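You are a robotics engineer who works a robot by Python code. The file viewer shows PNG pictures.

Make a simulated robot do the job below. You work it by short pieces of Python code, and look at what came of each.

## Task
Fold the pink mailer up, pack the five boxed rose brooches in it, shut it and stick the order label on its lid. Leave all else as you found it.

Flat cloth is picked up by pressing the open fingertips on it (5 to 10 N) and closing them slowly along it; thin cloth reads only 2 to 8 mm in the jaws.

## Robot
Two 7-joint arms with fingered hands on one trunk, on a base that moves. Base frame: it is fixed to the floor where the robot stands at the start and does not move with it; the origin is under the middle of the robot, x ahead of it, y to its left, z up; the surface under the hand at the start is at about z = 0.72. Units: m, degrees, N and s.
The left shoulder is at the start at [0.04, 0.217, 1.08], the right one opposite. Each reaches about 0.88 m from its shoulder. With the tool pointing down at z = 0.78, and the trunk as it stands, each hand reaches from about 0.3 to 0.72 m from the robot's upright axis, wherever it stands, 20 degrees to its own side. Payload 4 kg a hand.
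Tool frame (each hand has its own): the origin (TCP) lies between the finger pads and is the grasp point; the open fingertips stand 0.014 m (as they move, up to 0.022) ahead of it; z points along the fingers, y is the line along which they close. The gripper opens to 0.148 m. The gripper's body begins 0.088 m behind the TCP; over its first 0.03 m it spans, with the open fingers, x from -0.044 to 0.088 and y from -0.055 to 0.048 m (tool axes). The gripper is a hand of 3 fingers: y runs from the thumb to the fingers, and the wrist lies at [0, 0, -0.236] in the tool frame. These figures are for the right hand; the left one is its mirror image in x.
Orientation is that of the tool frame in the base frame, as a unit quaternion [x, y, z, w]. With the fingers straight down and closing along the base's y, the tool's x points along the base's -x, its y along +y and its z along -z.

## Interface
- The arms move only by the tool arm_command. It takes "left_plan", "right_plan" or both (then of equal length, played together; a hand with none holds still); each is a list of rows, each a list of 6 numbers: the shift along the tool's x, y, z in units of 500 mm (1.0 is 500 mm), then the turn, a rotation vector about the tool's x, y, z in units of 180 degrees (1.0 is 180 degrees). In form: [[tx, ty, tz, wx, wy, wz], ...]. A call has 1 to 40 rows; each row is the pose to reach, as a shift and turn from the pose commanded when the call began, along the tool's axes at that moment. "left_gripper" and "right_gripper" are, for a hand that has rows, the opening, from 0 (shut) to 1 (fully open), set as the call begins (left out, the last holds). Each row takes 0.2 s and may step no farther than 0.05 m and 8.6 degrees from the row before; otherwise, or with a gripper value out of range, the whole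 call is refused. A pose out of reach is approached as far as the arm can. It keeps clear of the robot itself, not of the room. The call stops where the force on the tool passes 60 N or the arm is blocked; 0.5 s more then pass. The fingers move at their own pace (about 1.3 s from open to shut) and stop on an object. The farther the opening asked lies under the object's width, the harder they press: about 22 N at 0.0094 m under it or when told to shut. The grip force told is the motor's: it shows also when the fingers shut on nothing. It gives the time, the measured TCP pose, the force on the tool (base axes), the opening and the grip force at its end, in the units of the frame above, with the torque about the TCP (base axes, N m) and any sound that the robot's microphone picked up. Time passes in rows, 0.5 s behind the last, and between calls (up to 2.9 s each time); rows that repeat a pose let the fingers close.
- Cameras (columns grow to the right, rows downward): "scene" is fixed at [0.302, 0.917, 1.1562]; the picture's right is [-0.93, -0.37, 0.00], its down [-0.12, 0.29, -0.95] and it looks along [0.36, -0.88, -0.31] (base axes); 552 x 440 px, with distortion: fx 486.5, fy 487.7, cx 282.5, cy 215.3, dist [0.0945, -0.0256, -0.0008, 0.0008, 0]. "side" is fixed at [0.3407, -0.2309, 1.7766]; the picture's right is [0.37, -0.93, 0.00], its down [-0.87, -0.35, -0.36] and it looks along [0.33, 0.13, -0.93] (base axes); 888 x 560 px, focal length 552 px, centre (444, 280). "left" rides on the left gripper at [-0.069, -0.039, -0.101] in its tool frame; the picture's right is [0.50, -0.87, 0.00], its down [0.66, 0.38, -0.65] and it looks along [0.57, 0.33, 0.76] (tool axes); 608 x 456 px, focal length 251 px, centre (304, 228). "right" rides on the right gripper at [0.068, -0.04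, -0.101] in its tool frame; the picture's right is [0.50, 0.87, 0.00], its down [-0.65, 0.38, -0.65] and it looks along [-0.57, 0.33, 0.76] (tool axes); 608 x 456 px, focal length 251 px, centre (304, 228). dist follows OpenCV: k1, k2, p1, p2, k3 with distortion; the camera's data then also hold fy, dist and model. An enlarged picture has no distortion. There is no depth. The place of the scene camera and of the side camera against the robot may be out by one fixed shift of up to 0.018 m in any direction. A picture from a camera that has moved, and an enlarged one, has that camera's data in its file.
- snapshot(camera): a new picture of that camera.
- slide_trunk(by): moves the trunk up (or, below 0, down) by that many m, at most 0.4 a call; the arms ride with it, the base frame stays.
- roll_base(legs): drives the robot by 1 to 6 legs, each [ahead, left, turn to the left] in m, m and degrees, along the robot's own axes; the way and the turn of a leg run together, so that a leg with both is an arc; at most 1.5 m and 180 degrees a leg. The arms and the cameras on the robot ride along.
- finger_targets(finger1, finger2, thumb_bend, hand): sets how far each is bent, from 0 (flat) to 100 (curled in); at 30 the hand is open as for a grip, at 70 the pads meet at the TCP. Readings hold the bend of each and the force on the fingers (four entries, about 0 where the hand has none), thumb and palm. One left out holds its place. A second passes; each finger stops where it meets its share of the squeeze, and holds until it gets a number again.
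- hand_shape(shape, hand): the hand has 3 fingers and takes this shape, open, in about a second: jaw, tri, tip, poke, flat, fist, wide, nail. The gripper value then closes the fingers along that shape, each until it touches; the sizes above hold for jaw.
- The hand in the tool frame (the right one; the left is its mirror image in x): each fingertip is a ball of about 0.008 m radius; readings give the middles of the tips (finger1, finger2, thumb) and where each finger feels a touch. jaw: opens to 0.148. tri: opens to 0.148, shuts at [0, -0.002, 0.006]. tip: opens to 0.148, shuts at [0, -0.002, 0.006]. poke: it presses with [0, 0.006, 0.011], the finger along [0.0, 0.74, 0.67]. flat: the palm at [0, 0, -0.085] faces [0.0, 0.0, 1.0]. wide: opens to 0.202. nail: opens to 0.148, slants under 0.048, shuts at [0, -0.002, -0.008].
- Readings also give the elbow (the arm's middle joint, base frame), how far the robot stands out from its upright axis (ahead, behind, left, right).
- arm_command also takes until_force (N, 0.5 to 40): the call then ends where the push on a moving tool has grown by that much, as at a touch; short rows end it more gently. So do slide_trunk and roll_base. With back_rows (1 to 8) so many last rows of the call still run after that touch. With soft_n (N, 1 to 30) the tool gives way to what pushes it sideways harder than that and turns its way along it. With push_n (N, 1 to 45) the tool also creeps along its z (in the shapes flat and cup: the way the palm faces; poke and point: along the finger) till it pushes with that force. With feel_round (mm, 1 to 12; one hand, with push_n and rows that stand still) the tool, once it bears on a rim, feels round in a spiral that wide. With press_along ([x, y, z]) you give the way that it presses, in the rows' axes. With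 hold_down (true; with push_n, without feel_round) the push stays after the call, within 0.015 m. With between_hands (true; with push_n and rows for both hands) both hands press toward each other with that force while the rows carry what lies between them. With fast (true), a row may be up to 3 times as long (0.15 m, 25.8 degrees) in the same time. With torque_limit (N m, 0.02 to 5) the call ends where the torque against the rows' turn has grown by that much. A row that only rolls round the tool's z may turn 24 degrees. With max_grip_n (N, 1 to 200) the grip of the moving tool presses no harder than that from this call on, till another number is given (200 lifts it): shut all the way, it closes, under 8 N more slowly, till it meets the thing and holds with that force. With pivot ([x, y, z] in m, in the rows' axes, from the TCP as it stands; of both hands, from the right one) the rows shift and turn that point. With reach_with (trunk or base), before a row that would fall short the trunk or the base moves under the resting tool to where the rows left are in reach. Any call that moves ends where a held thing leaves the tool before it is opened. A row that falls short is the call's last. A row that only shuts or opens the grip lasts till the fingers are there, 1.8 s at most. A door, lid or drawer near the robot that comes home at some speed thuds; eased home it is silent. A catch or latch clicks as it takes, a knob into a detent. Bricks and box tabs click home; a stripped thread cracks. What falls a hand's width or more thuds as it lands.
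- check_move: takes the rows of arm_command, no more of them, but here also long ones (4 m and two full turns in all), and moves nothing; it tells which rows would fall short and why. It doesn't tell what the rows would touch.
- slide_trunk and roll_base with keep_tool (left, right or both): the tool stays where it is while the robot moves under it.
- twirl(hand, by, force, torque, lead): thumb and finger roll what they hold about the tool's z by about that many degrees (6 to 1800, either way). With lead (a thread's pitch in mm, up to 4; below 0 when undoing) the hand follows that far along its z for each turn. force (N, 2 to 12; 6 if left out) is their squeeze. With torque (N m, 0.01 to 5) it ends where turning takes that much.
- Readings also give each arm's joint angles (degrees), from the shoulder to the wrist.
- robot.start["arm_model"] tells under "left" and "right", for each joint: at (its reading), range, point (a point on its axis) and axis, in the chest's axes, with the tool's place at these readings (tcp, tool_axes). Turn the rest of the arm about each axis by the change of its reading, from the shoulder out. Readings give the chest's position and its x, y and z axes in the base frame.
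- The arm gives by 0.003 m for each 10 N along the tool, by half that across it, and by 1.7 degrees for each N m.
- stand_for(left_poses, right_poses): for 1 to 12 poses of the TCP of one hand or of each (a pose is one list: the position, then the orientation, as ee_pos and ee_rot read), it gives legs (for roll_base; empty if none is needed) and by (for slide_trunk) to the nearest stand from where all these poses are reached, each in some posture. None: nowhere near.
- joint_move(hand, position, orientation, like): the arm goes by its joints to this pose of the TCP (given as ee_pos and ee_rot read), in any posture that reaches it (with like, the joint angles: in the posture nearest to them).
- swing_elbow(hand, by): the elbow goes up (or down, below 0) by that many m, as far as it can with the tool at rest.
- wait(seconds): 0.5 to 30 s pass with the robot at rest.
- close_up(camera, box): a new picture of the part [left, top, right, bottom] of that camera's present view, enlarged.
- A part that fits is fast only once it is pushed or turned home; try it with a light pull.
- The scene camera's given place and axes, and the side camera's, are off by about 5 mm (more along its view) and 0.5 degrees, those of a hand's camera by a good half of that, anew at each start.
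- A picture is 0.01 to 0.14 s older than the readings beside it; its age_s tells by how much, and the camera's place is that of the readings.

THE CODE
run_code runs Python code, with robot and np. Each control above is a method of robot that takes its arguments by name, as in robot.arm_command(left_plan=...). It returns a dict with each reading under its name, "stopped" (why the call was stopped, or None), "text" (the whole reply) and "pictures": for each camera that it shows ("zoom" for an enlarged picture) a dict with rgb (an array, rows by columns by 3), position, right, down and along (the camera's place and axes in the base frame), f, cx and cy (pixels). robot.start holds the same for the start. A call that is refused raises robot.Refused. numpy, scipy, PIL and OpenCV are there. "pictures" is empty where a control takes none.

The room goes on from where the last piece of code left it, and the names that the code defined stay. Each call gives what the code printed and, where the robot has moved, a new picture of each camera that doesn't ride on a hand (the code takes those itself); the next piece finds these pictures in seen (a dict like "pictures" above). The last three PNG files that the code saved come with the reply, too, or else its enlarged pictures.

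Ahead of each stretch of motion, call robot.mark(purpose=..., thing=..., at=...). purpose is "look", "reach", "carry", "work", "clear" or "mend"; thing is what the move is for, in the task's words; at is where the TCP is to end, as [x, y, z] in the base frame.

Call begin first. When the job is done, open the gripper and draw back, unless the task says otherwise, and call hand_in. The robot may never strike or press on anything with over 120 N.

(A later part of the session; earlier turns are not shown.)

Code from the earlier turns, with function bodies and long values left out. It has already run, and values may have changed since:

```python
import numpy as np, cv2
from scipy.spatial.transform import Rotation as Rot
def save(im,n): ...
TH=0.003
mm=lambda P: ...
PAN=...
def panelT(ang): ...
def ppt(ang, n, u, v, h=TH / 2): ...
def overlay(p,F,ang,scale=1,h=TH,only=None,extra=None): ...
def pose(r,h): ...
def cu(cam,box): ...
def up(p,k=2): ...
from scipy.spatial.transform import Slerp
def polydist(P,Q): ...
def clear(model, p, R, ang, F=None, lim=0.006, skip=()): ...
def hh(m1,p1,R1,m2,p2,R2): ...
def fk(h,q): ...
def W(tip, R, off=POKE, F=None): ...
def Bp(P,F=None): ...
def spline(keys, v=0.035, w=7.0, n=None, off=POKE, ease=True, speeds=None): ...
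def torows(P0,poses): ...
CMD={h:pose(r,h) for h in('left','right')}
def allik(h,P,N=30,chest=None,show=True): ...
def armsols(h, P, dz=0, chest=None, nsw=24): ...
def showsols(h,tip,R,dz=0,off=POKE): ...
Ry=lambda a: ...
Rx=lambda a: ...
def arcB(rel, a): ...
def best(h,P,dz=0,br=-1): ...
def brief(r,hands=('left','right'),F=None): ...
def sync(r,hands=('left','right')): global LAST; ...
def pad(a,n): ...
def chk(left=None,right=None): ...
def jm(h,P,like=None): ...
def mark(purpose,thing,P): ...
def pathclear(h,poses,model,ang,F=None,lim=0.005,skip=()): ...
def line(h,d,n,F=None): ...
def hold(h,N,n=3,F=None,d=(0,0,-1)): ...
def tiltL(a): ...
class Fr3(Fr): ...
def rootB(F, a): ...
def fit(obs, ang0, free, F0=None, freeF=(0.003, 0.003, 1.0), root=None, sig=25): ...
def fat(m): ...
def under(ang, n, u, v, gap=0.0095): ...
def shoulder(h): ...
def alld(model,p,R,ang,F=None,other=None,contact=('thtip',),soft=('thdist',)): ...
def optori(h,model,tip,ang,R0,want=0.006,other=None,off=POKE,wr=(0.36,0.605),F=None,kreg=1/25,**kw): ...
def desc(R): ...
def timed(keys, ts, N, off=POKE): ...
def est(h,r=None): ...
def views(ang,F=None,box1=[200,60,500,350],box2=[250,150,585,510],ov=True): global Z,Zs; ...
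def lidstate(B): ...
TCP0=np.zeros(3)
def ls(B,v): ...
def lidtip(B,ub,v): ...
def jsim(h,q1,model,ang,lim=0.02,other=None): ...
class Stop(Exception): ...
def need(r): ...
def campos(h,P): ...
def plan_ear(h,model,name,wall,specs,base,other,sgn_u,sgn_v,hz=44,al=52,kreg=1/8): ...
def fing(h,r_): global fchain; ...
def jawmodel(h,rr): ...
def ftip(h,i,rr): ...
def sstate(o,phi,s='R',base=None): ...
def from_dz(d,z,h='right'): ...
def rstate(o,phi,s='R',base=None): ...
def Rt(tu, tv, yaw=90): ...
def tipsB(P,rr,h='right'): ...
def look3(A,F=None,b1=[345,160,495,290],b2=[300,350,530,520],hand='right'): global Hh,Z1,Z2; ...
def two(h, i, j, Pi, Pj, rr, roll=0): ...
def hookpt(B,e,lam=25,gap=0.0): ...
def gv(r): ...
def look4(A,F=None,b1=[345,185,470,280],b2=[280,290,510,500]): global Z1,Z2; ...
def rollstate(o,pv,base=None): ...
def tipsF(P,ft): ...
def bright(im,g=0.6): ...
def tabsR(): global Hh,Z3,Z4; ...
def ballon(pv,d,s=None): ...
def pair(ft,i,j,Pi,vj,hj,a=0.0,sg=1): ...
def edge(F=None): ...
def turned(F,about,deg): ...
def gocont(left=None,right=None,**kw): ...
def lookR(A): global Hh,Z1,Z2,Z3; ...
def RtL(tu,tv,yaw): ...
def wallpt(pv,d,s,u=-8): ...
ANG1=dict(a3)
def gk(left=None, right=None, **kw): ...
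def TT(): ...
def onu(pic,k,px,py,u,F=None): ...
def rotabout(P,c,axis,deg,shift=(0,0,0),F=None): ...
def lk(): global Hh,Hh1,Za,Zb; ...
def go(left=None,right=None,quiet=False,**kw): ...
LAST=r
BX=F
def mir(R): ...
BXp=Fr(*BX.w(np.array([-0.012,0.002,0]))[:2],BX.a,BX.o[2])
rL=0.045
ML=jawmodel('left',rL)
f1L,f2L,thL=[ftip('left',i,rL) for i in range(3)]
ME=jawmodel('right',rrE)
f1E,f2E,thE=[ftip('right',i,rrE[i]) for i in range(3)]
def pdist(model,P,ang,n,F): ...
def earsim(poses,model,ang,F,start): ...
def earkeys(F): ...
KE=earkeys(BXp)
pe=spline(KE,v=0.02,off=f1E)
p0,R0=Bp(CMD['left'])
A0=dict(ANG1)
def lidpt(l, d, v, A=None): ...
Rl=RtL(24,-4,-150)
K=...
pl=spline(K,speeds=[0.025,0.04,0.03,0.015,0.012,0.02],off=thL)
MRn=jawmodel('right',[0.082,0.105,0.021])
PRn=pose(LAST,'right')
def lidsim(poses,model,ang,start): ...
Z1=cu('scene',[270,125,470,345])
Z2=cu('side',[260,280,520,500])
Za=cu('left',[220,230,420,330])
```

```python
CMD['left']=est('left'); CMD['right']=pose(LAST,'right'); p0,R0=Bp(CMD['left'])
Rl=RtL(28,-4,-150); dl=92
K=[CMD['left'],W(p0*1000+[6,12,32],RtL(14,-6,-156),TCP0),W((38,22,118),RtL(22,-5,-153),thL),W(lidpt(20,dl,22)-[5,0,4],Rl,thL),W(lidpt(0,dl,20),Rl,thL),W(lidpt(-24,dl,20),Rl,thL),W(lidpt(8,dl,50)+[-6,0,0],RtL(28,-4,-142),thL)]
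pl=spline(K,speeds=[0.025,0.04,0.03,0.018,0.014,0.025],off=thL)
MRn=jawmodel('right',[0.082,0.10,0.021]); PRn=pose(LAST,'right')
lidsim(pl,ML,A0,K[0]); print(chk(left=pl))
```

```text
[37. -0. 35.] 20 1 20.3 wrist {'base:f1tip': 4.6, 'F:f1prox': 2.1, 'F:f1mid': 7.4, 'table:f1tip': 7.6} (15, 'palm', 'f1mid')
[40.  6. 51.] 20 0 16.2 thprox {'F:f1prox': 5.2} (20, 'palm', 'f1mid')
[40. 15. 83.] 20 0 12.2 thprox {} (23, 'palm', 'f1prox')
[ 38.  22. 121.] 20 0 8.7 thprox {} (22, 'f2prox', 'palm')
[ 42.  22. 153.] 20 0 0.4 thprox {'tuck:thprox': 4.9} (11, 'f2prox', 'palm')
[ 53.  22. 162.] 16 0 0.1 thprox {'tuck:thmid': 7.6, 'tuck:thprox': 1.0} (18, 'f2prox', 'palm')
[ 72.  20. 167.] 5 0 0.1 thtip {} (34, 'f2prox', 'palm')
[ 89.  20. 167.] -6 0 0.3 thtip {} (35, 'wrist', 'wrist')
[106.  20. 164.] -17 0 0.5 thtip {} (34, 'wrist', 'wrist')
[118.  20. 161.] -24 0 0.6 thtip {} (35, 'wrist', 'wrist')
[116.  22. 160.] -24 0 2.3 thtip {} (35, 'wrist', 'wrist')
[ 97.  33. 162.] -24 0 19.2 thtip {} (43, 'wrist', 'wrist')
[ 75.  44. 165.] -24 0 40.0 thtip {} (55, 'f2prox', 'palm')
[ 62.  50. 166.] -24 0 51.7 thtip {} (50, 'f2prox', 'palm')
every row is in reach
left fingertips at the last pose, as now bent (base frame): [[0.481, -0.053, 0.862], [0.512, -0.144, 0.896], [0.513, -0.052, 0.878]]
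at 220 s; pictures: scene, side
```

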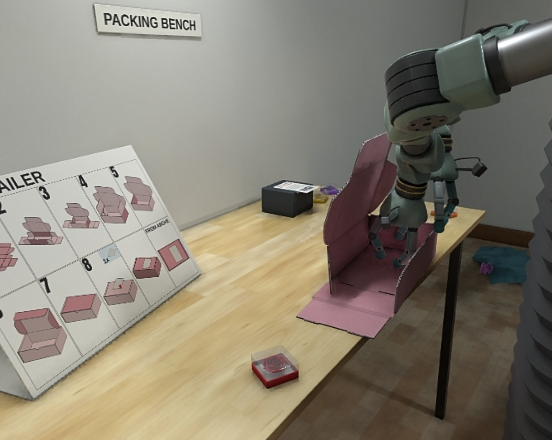

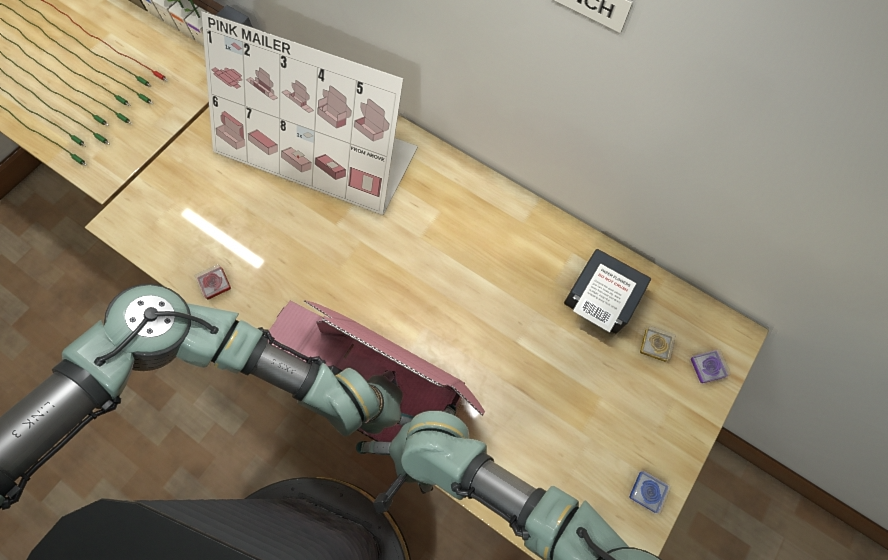

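```python
Rr=line('right',(0,0,-5),3)
mark('work','pink mailer lid',pl[-1])
r=gk(left=pl,right=Rr,left_gripper=gv(rL)); TT(); print(r['left_shape'],r['left_fingertips'])
Z1=cu('scene',[250,100,470,345]); Z2=cu('side',[260,250,540,500])
save(overlay(Z1,BX,ANG1,2.4),'a.png'); save(overlay(Z2,BX,ANG1,1.6),'b.png')
```

```text
>> stopped in row 11 (right hand): the held thing left the tool; the commanded pose is now the measured one
resumed at row 11
t 224.7 stopped: None chest z 1.2276
  left thumb [ 61.9  50.  166.5] tcp [ 26.7  22.2 156.7] F [-1.  -0.  -0.4] ff [0.0, 0.0, 0.0, 0.0, 0.0, 0.1] q [86, 5, -113, 105, 73, -82, -13] w 0.0741 err 1.0 0.4
  right thumb [ -82.3 -112.2   81.1] tcp [-69.2 -98.2  88. ] F [-0.2  0.5 -0.5] ff [0.0, 0.0, 0.0, 0.0, 0.0, 0.0] q [78, 44, -112, 117, 91, -69, 52] w 0.0776 err 2.6 0.3
  > left joints allow a turn about the tool's z of: [170.0, -230.0]
  > right joints allow a turn about the tool's z of: [120.0, -220.0]
left [[-7.1, 37.8, 130.2], [33.8, -23.3, 156.9], [61.9, 50.0, 166.5]] [50.0, 50.0, 50.0]
right [[-98.8, -21.6, 96.5], [18.7, -126.3, 76.4], [-82.3, -112.2, 81.1]] [30.0, 21.0, 64.0]
jaw [[-0.039, 0.0229, 0.0065], [0.0393, 0.0233, 0.006], [0.0003, -0.0455, 0.0062]]
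at 225 s; pictures: scene, side, a.png, b.png
```

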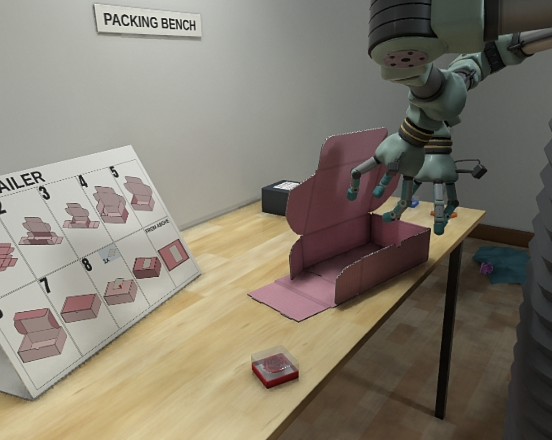

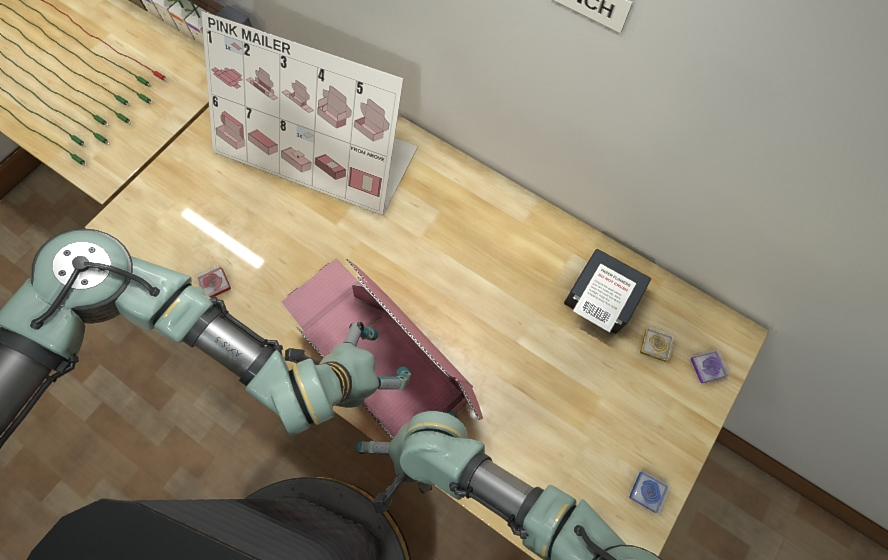

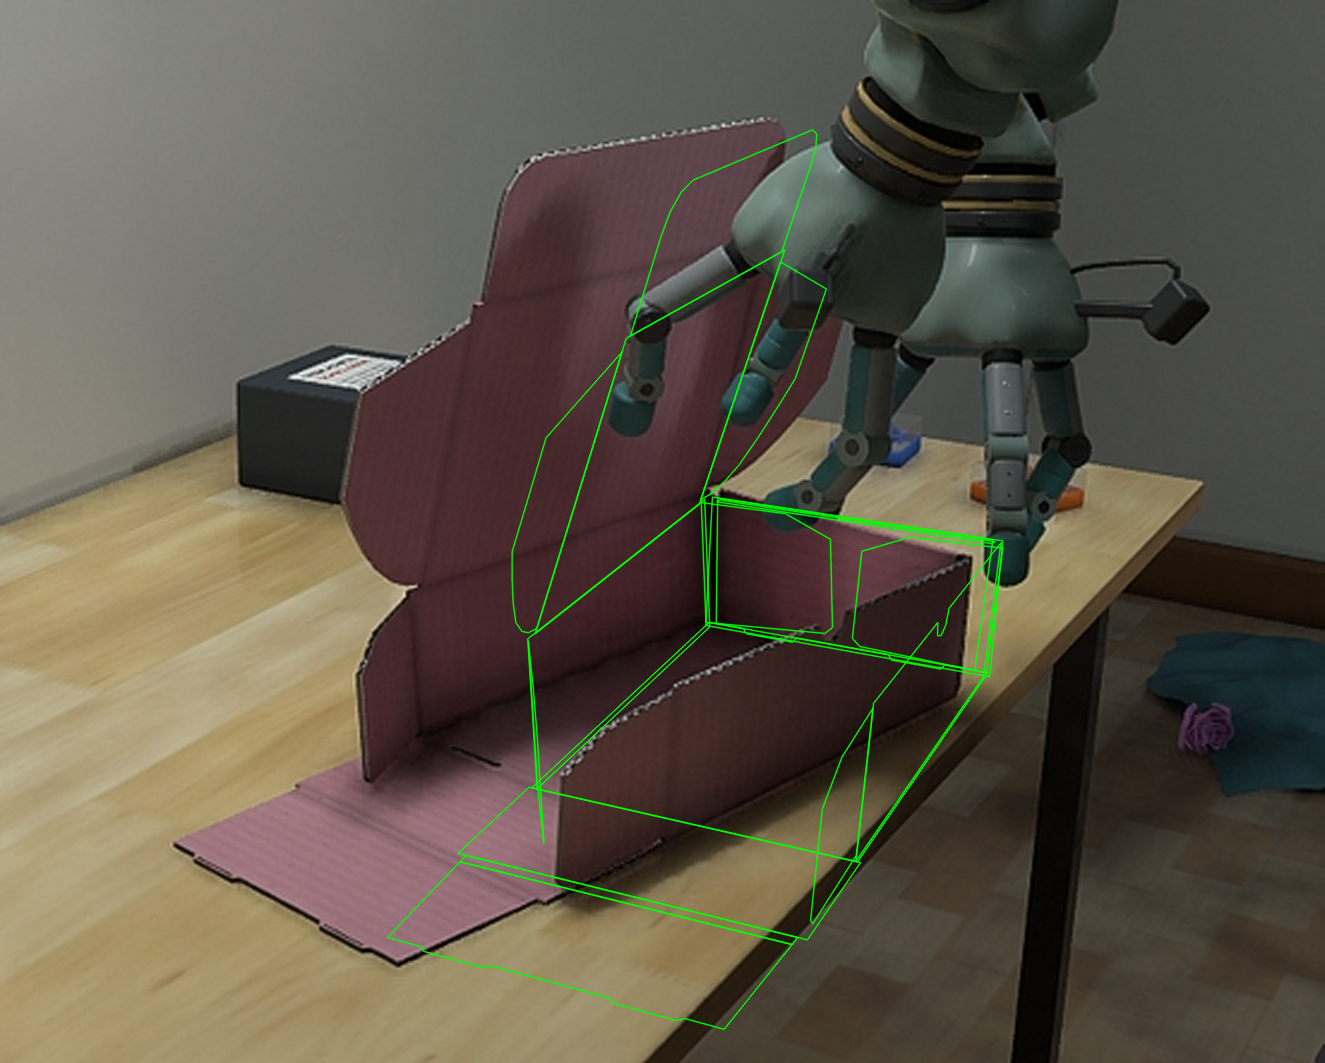

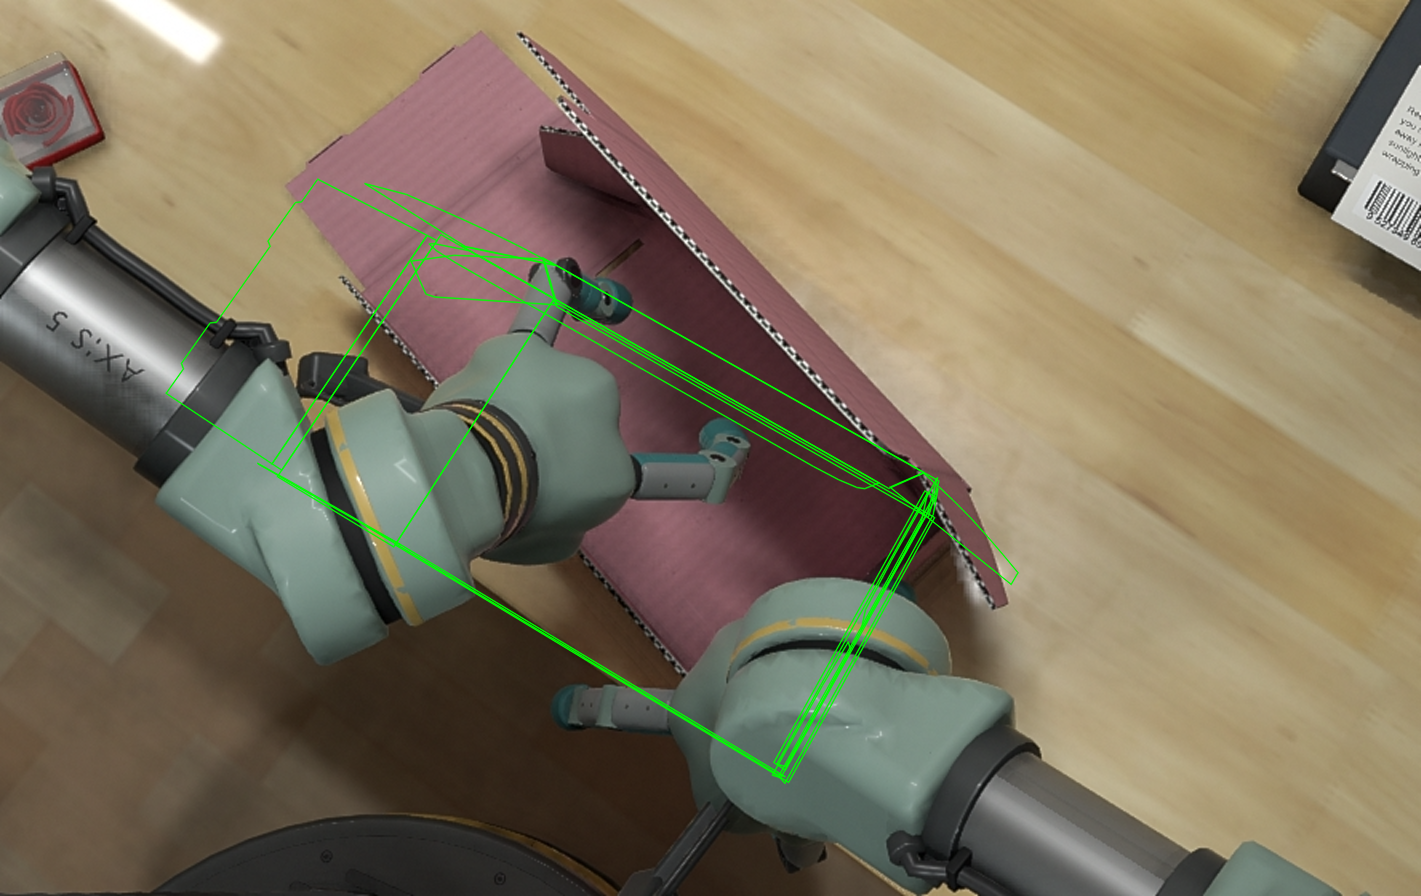

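```python
A=dict(ANG1); A.update(lid=8,F=85)
obs=[(Z1,2.4,'iL',70.5,273.8,3,175,844),(Z1,2.4,'iL',-70.5,273.8,3,399,961),(Z1,2.4,'oL',77.6,195,3,296,787),(Z1,2.4,'oL',-77.6,195,3,547,901),(Z2,1.6,'iL',70.5,273.8,3,484,31),(Z2,1.6,'iL',-70.5,273.8,3,286,187),
 (Z2,1.6,'base',55,113.5,3,640,242),
 (Z2,1.6,'fR',268.7,-174,1.5,995,607),(Z2,1.6,'fL',268.7,174,1.5,520,35),(Z2,1.6,'B',150,-117,0,971,489),
 (Z1,2.4,'fL',292,108.7,1.5,470,320),(Z1,2.4,'B',150,117,1.5,411,591),(Z1,2.4,'fL',268.7,174,1.5,359,394),(Z1,2.4,'eFL',-132.7,188.3,1.5,561,774),(Z1,2.4,'F',-150.6,-117,1.5,968,559),(Z1,2.4,'eFL',-83,188.3,1.5,557,877),
 (Z2,1.6,'eBL',132.7,188.3,1.5,541,129),(Z1,2.4,'eBL',83,188.3,1.5,366,778),(Z2,1.6,'eFL',-132.7,188.3,1.5,342,278),(Z1,2.4,'base',-76.3,-120,0,958,693)]
F0=turned(BX,(20,-120),-19)
F,a,G=fit(obs,A,['B','lid','fR','F','eFL','eBL'],F0=F0,freeF=(0.03,0.03,8))
BXold=BX; BX=F; ANG1.update(a); print(edge(), BX.o,BX.a); TT()
Z3=cu('scene',[330,215,440,320])
save(overlay(Z1,BX,ANG1,2.4),'a.png'); save(overlay(Z2,BX,ANG1,1.6),'b.png'); save(bright(up(Z3,2.4),0.7),'c.png')
```

```text
shift [-0.4  4.6  0. ] turn 1.15 {'B': 85.0, 'lid': 17.6, 'fR': 16.3, 'F': 88.7, 'eFR': 90.0, 'eBR': 90.0, 'eFL': -0.5, 'eBL': 26.1, 'oR': 90.0, 'sR': 82.0, 'iR': 98.0} res mm [0.0, -1.6, 0.5, -0.6, 0.6, -2.5, 0.1, -0.9, -0.8, 0.0, 0.0, -0.2, 0.4, 0.5, -0.1, -0.2, -0.2, -0.8, -0.1, 0.2, 0.6, 0.0, -1.0, 1.4, 0.2, -0.6, 0.7, 0.1, 0.2, 0.5, 0.2, 2.1, 0.0, -0.1, 0.1, 0.4, 0.6, -1.2, -1.1, 2.3]
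[-90, -116, -142, -172] [ 0.50579091 -0.08275493  0.71928545] -25.613209187128493
left [[-56.3, 17.0, 130.2], [1.4, -28.7, 156.9], [5.6, 49.7, 166.5]] [50.0, 50.0, 50.0]
right [[-125.4, -67.7, 96.5], [18.6, -131.4, 76.4], [-81.9, -148.9, 81.1]] [30.0, 21.0, 64.0]
at 225 s; pictures: a.png, b.png, c.png
```

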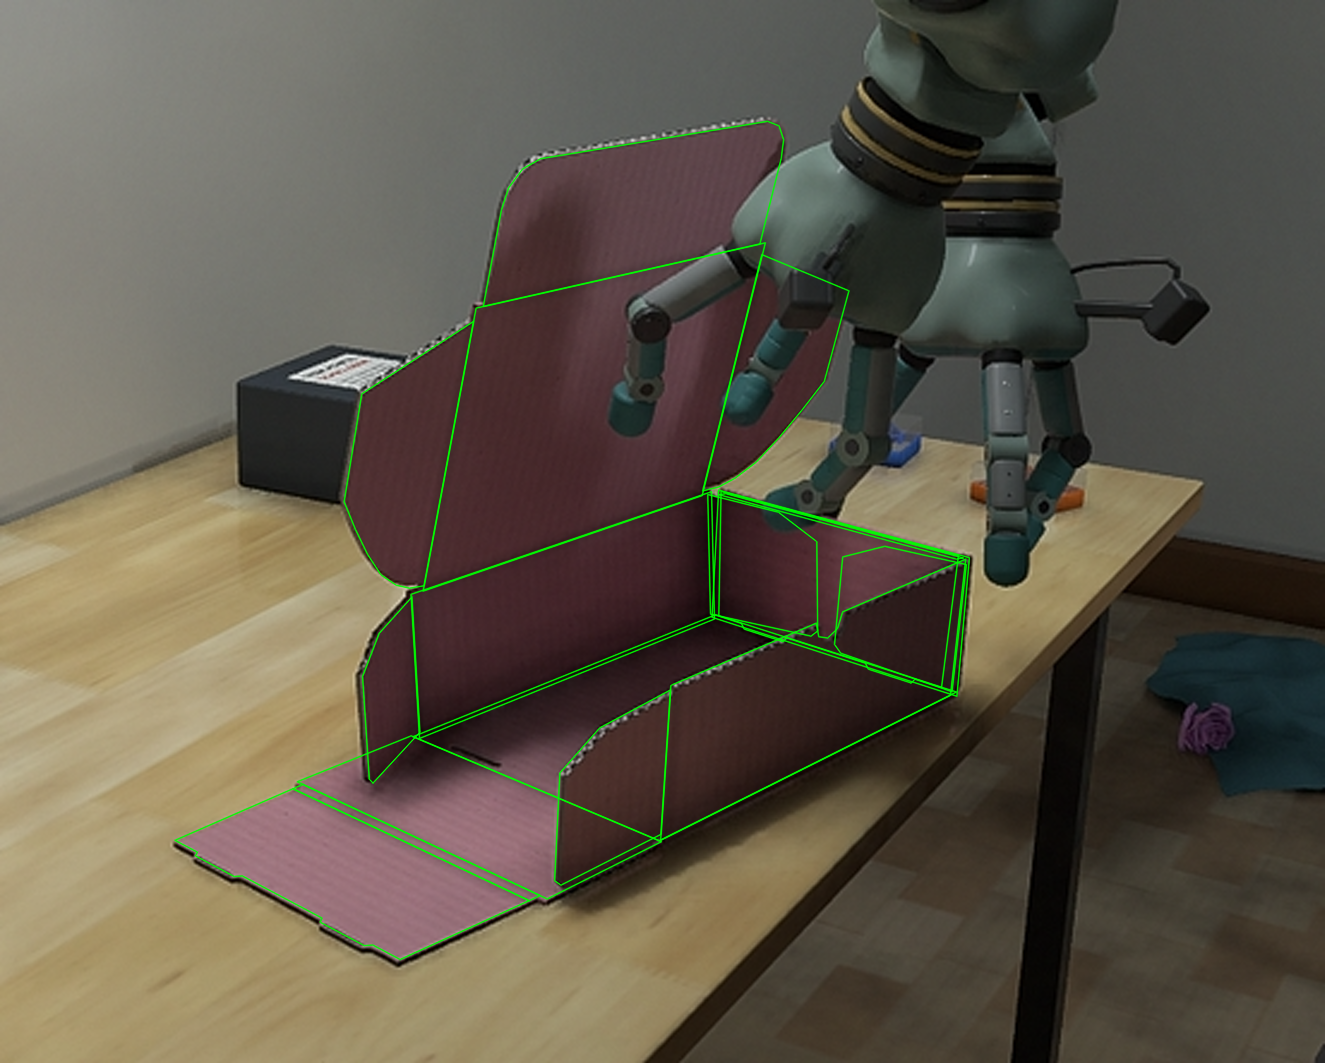

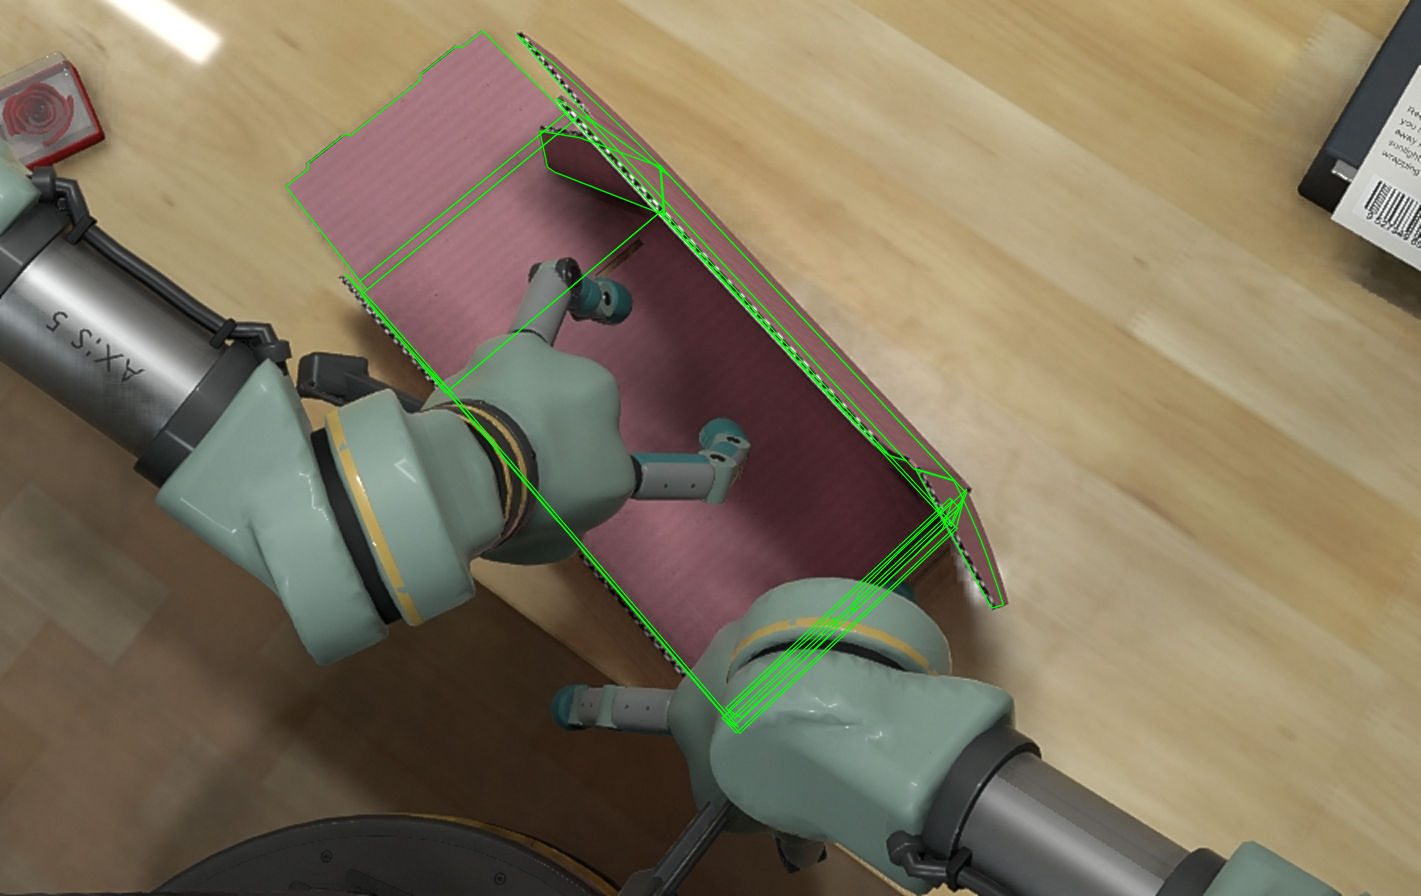

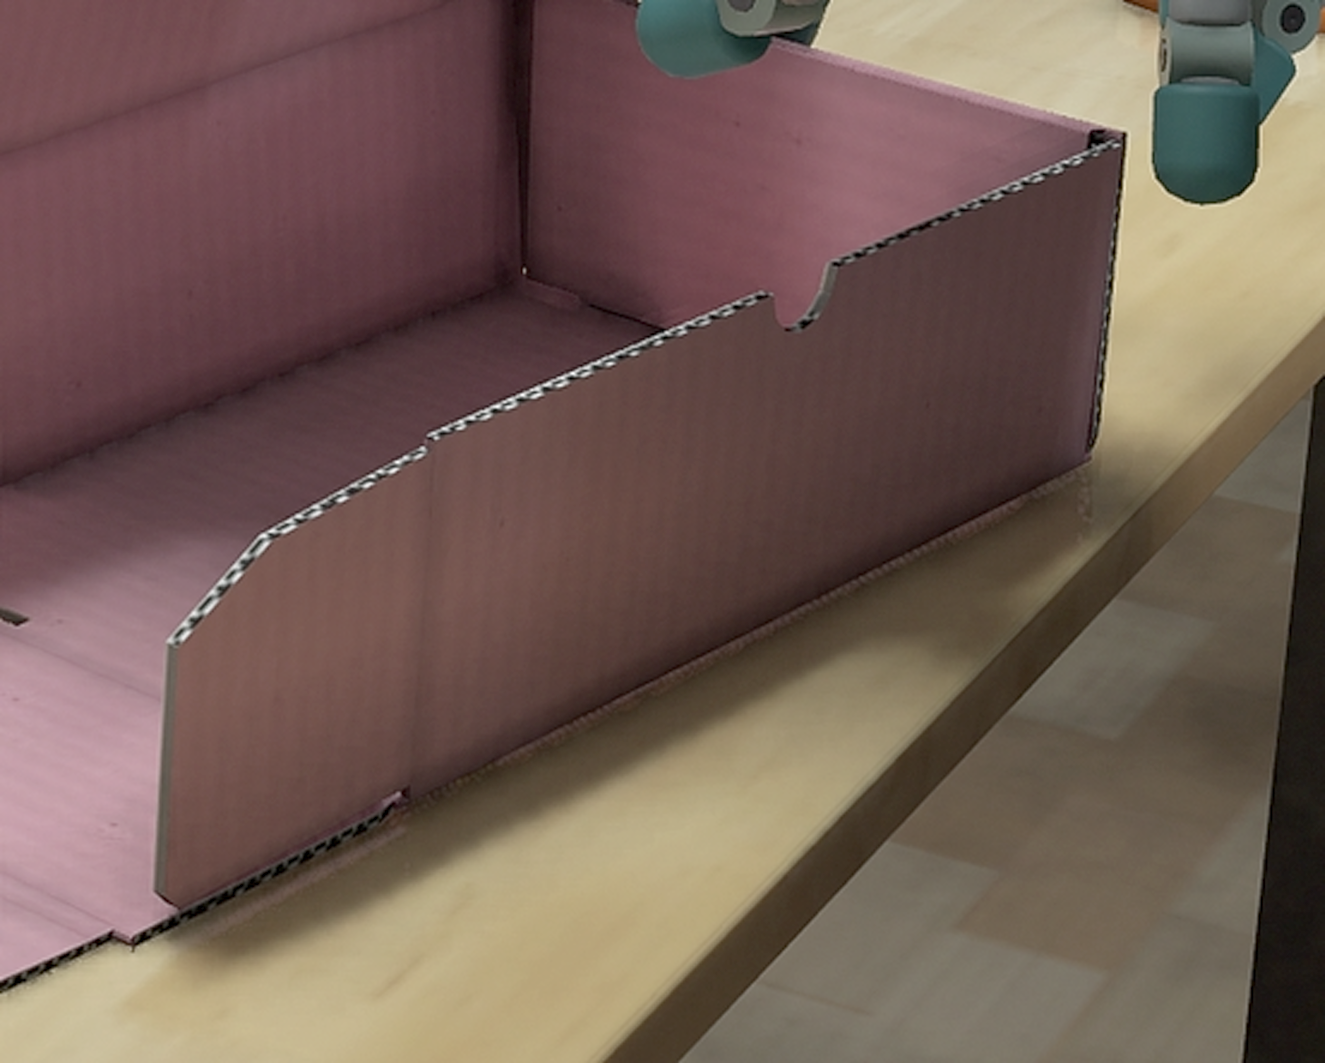

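```python
CMD['right']=est('right'); CMD['left']=est('left')
pr,Rr0=Bp(CMD['right']); print(pr*1000,desc(Rr0)); print(desc(Bp(CMD['left'])[1]))
MRc=jawmodel('right',0.008); TC=np.array([0,0,0.006])
A0=dict(ANG1)
for y,tu,tv in[(90,13,10),(100,13,8),(110,13,8),(120,13,8)]:
    P=W((2,-52,12),Rt(tu,tv,y),TC); print(y,clear(MRc,*Bp(P),A0,BX,0.015,skip=('f1tip','f2tip','thtip','f1dist','f2dist','thdist')),best('right',P),hh(MRc,*P,ML,*CMD['left']),np.hypot(*campos('right',P)[:2]).round(3))
Rp=Rt(13,8,110); 
K=[CMD['right'],W(pr*1000+[8,0,28],Rt(3,12,80),TCP0),W((-15,-70,108),Rt(12,10,104),TC),W((0,-54,60),Rp,TC),W((2,-52,15),Rp,TC)]
prr=spline(K,speeds=[0.02,0.035,0.035,0.025],off=TC)
Rl=RtL(28,-4,-138); dl=92
KL=[CMD['left'],W(lidpt(18,dl,68)-[12,0,2],Rl,thL)]
pl=spline(KL,n=6,off=thL)
for i,P in enumerate(prr):
    rr_=np.interp(i,[0,1,6],[1,1,0]); M=jawmodel('right',[0.008+0.074*rr_,0.008+0.09*rr_,0.008+0.012*rr_]); L_=pl[min(i,len(pl)-1)]
    print(i,(BX.l(P[0])*1000).round(),clear(M,*Bp(P),A0,BX,0.008),hh(M,*P,ML,*L_))
print(pathclear('left',pl,ML,A0,lim=0.01)); print(chk(pl,prr))
```

```text
[ -73.76629995 -131.56198536   88.01454581] [69, 131, 10]
[-124, 10, 28]
90 {'base:thmid': 14.3, 'F:cam': 13.2, 'eBR:thprox': 11.3, 'eFR:thmid': 12.6, 'eFR:thprox': 3.9, 'oR:cam': 14.1, 'oR:thprox': 6.4, 'sR:cam': 14.6, 'sR:thprox': 1.3, 'sR:palm': 13.9, 'iR:thmid': 9.1, 'iR:thprox': -0.1, 'iR:palm': 14.4} ([64, 32, -104, 99, 65, -73, 39], 43) (-12, 'wrist', 'palm') 0.397
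100 {'base:f1mid': 14.6, 'F:cam': 12.3, 'eBR:thprox': 8.6, 'eFR:cam': 14.5, 'eFR:thprox': 7.0, 'oR:cam': 11.8, 'oR:thprox': 9.1, 'sR:cam': 12.0, 'sR:thprox': 4.0, 'iR:thmid': 10.6, 'iR:thprox': 2.7, 'iR:cam': 13.4} ([64, 30, -104, 98, 68, -75, 29], 43) (-19, 'wrist', 'palm') 0.405
110 {'base:f1mid': 13.9, 'eBR:thprox': 8.4, 'eFR:thprox': 11.4, 'oR:cam': 13.1, 'oR:thprox': 10.7, 'sR:cam': 12.4, 'sR:thprox': 5.6, 'iR:thmid': 12.2, 'iR:thprox': 4.3} ([64, 30, -104, 98, 68, -75, 19], 43) (-19, 'wrist', 'palm') 0.415
120 {'base:f1mid': 13.4, 'F:f1prox': 14.5, 'eBR:thprox': 11.0, 'oR:thprox': 13.6, 'sR:thprox': 8.5, 'iR:thmid': 14.8, 'iR:thprox': 7.1} ([65, 30, -104, 98, 68, -75, 9], 43) (-19, 'wrist', 'palm') 0.427
0 [ -73. -133.   94.] {'eBR:f2dist': 7.0, 'eBR:f2tip': 2.1, 'oR:f2dist': 1.1, 'oR:f2tip': -2.7, 'sR:f2dist': -1.9, 'sR:f2tip': -7.1, 'iR:f2dist': -0.5, 'iR:f2tip': -5.6} (52, 'palm', 'f2prox')
1 [ -71. -133.  105.] {} (62, 'palm', 'f2prox')
2 [ -67. -132.  115.] {} (71, 'f2prox', 'f2prox')
3 [ -62. -128.  116.] {} (66, 'f2prox', 'f2prox')
4 [ -50. -114.  116.] {} (54, 'f2prox', 'f2prox')
5 [-36. -96. 115.] {} (40, 'f2prox', 'f2prox')
6 [-22. -78. 114.] {} (26, 'f2prox', 'f2prox')
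7 [-11. -65. 106.] {} (9, 'palm', 'f2prox')
8 [ -2. -55.  70.] {} (6, 'palm', 'f2mid')
9 [ -0. -54.  45.] {'sR:thprox': 5.5, 'iR:thprox': 4.2} (14, 'palm', 'f2dist')
10 [  1. -53.  28.] {'sR:thprox': 5.8, 'iR:thprox': 4.4} (19, 'wrist', 'f2prox')
11 [  1. -53.  21.] {'base:f1tip': 0.9, 'base:thdist': 6.2, 'base:f2tip': 4.5, 'base:f1dist': 4.7, 'base:thtip': 2.1, 'sR:thprox': 5.9, 'iR:thprox': 4.4, 'table:thtip': 5.1, 'table:f1dist': 7.7, 'table:f1tip': 3.9, 'table:f2tip': 7.5} (18, 'wrist', 'f2prox')
{}
every row is in reach
left fingertips at the last pose, as now bent (base frame): [[0.502, -0.026, 0.846], [0.519, -0.096, 0.875], [0.571, -0.039, 0.881]]
right fingertips at the last pose, as now bent (base frame): [[0.419, -0.082, 0.718], [0.569, -0.106, 0.763], [0.482, -0.149, 0.734]]
at 225 s; pictures: scene, side
```

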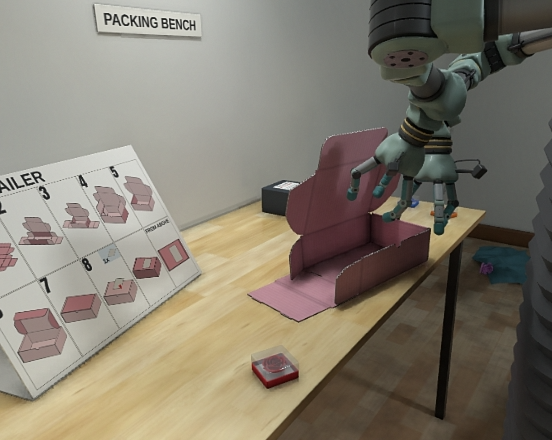

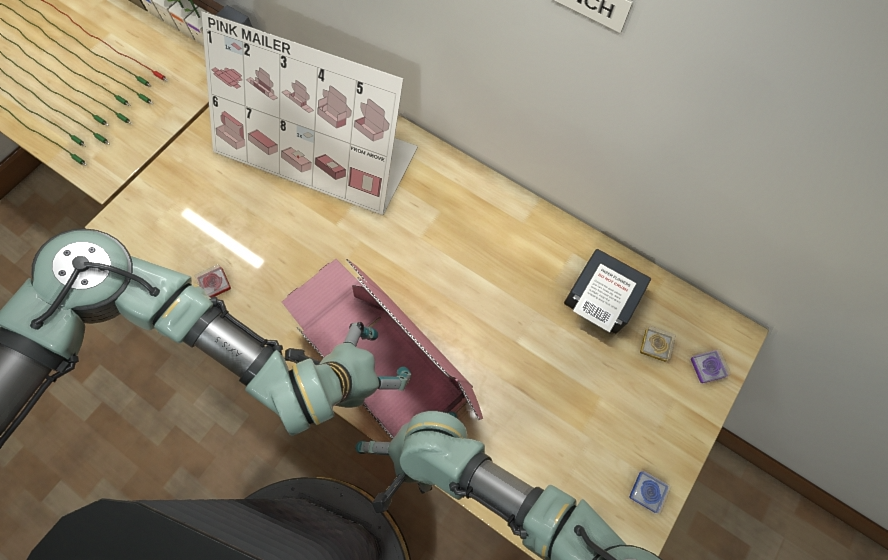

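```python
Rp=Rt(13,6,110); PIV=(2,-46)
K=[CMD['right'],W(pr*1000+[0,-7,22],Rt(-4,10,72),TCP0),W((-55,-118,120),Rt(4,12,88),TC),W((-12,-62,108),Rt(12,8,106),TC),W((0,-48,60),Rp,TC),W((*PIV,15),Rp,TC)]
prr=[K[1]]+spline(K[1:],speeds=[0.018,0.03,0.035,0.025],off=TC)
Rl=RtL(28,-6,-138)
pl=spline([CMD['left'],W(lidpt(18,dl,86)-[12,0,2],Rl,thL)],n=6,off=thL)
for i,P in enumerate(prr):
    rr_=np.interp(i,[0,1,6],[1,0.9,0]); M=jawmodel('right',[0.008+0.074*rr_,0.008+0.09*rr_,0.008+0.012*rr_]); L_=pl[min(i,len(pl)-1)]
    print(i,(BX.l(P[0])*1000).round(),clear(M,*Bp(P),A0,BX,0.006),hh(M,*P,ML,*L_))
print(pathclear('left',pl,ML,A0,lim=0.01))
mark('mend','pink mailer',prr[-1])
r=gk(left=pl,right=prr,right_gripper=0.0,max_grip_n=25); TT(); print(r['right_shape'])
r=hold('right',10,n=4); TT()
```

```text
0 [ -74. -139.  110.] {} (63, 'palm', 'f2prox')
1 [ -72. -138.  113.] {} (71, 'palm', 'f2prox')
2 [ -68. -134.  120.] {} (80, 'f2prox', 'f2prox')
3 [ -61. -125.  125.] {} (76, 'f2prox', 'f2prox')
4 [ -52. -115.  126.] {} (70, 'f2prox', 'f2prox')
5 [-37. -96. 123.] {} (57, 'f2prox', 'f2prox')
6 [-22. -74. 119.] {} (38, 'palm', 'f2prox')
7 [-11. -60. 109.] {} (18, 'palm', 'f2prox')
8 [ -2. -50.  74.] {} (15, 'palm', 'f2mid')
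9 [ -0. -47.  46.] {} (22, 'palm', 'f2dist')
10 [  1. -47.  28.] {} (24, 'wrist', 'f2prox')
11 [  1. -47.  21.] {'base:thtip': 2.3, 'base:f1dist': 4.6, 'base:f1tip': 0.9, 'base:f2tip': 4.3, 'table:f1tip': 3.9, 'table:thtip': 5.3} (22, 'wrist', 'f2prox')
{}
t 227.9 stopped: None chest z 1.2269
  left thumb [ 40.2  86.3 162.5] tcp [  6.6  55.8 155.1] F [-0.4  0.1 -0.4] ff [0.0, 0.0, 0.0, 0.0, 0.1, 0.1] q [85, 16, -111, 99, 70, -61, -48] w 0.0741 err 2.3 0.4
  right thumb [ -1.1 -46.   21.1] tcp [ -3.8 -43.2  26.7] F [-4.5 -1.2 15.6] ff [16.5, 0.0, 0.0, 0.0, 0.0, 0.0] q [72, 27, -113, 98, 72, -71, 22] w 0.0323 err 0.0 0.0
  > left joints allow a turn about the tool's z of: [150.0, -140.0]
  > right joints allow a turn about the tool's z of: [160.0, -210.0]
  + right_touch [[0.0441, 0.0198, 0.0134], None, None]
left [[-28.0, 67.3, 127.7], [16.4, 10.9, 158.9], [40.2, 86.3, 162.5]] [50.0, 50.0, 50.0]
right [[-48.7, -34.8, 13.9], [23.0, -11.5, 30.0], [-1.1, -46.0, 21.1]] [49.0, 52.0, 70.0]
jaw
t 229.5 stopped: None chest z 1.2274
  left thumb [ 40.5  86.4 162.7] tcp [  6.9  55.9 155.3] F [-0.7  0.1 -0.6] ff [0.1, 0.0, 0.0, 0.1, 0.1, 0.0] q [85, 16, -111, 99, 70, -61, -47] w 0.0741 err 2.4 0.4
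  right thumb [  0.3 -47.2  20.8] tcp [ -2.5 -44.4  26.4] F [-3.2 -1.3 11.1] ff [11.3, 0.0, 0.0, 0.0, 0.0, 0.0] q [72, 27, -113, 99, 72, -71, 23] w 0.0211 err 0.0 0.0
  > right joints allow a turn about the tool's z of: [160.0, -210.0]
  + left_mean force [-0.13, -0.33, -0.16]
  + right_mean force [-3.09, 0.6, 12.12]
  + right_still pressing with 10
  + right_touch [[0.0445, 0.0203, 0.0151], None, None]
left [[-27.8, 67.5, 127.9], [16.7, 11.1, 159.1], [40.5, 86.4, 162.7]] [50.0, 50.0, 50.0]
right [[-47.9, -35.6, 13.5], [9.3, -30.3, 24.6], [0.3, -47.2, 20.8]] [49.0, 65.0, 70.0]
at 230 s; pictures: scene, side
```

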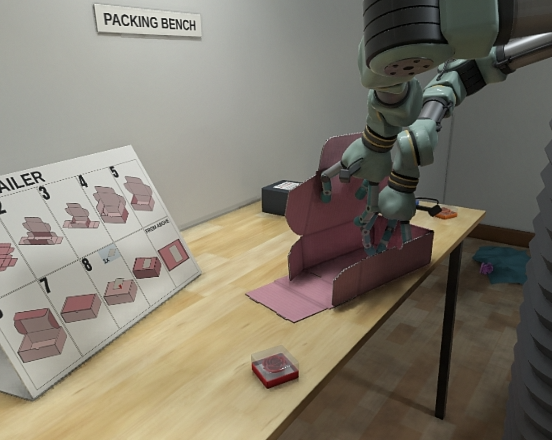

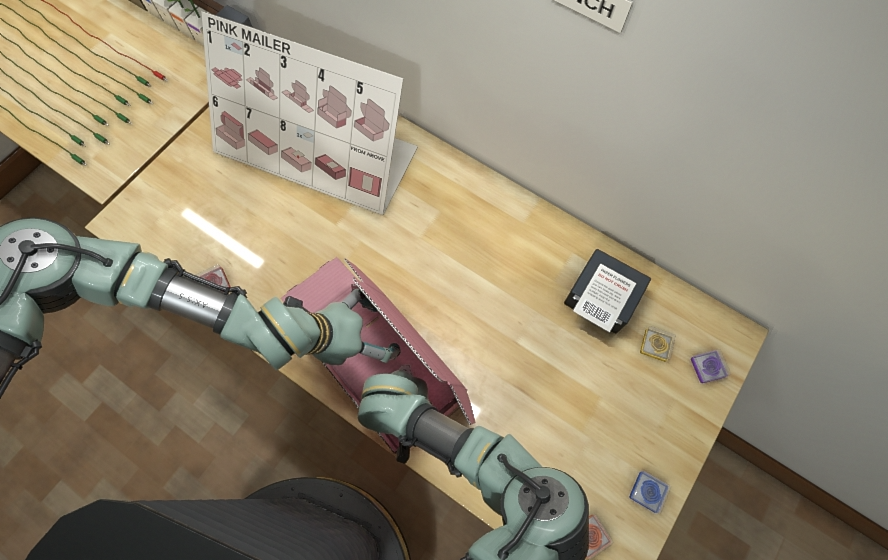

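```python
Z1=cu('scene',[230,110,450,345]); Z2=cu('side',[260,240,540,490])
save(overlay(Z1,BX,ANG1,2.4),'a.png'); save(overlay(Z2,BX,ANG1,1.6),'b.png'); print(LAST['right_gripper_force'])
```

```text
0.0
at 231 s; pictures: a.png, b.png
```

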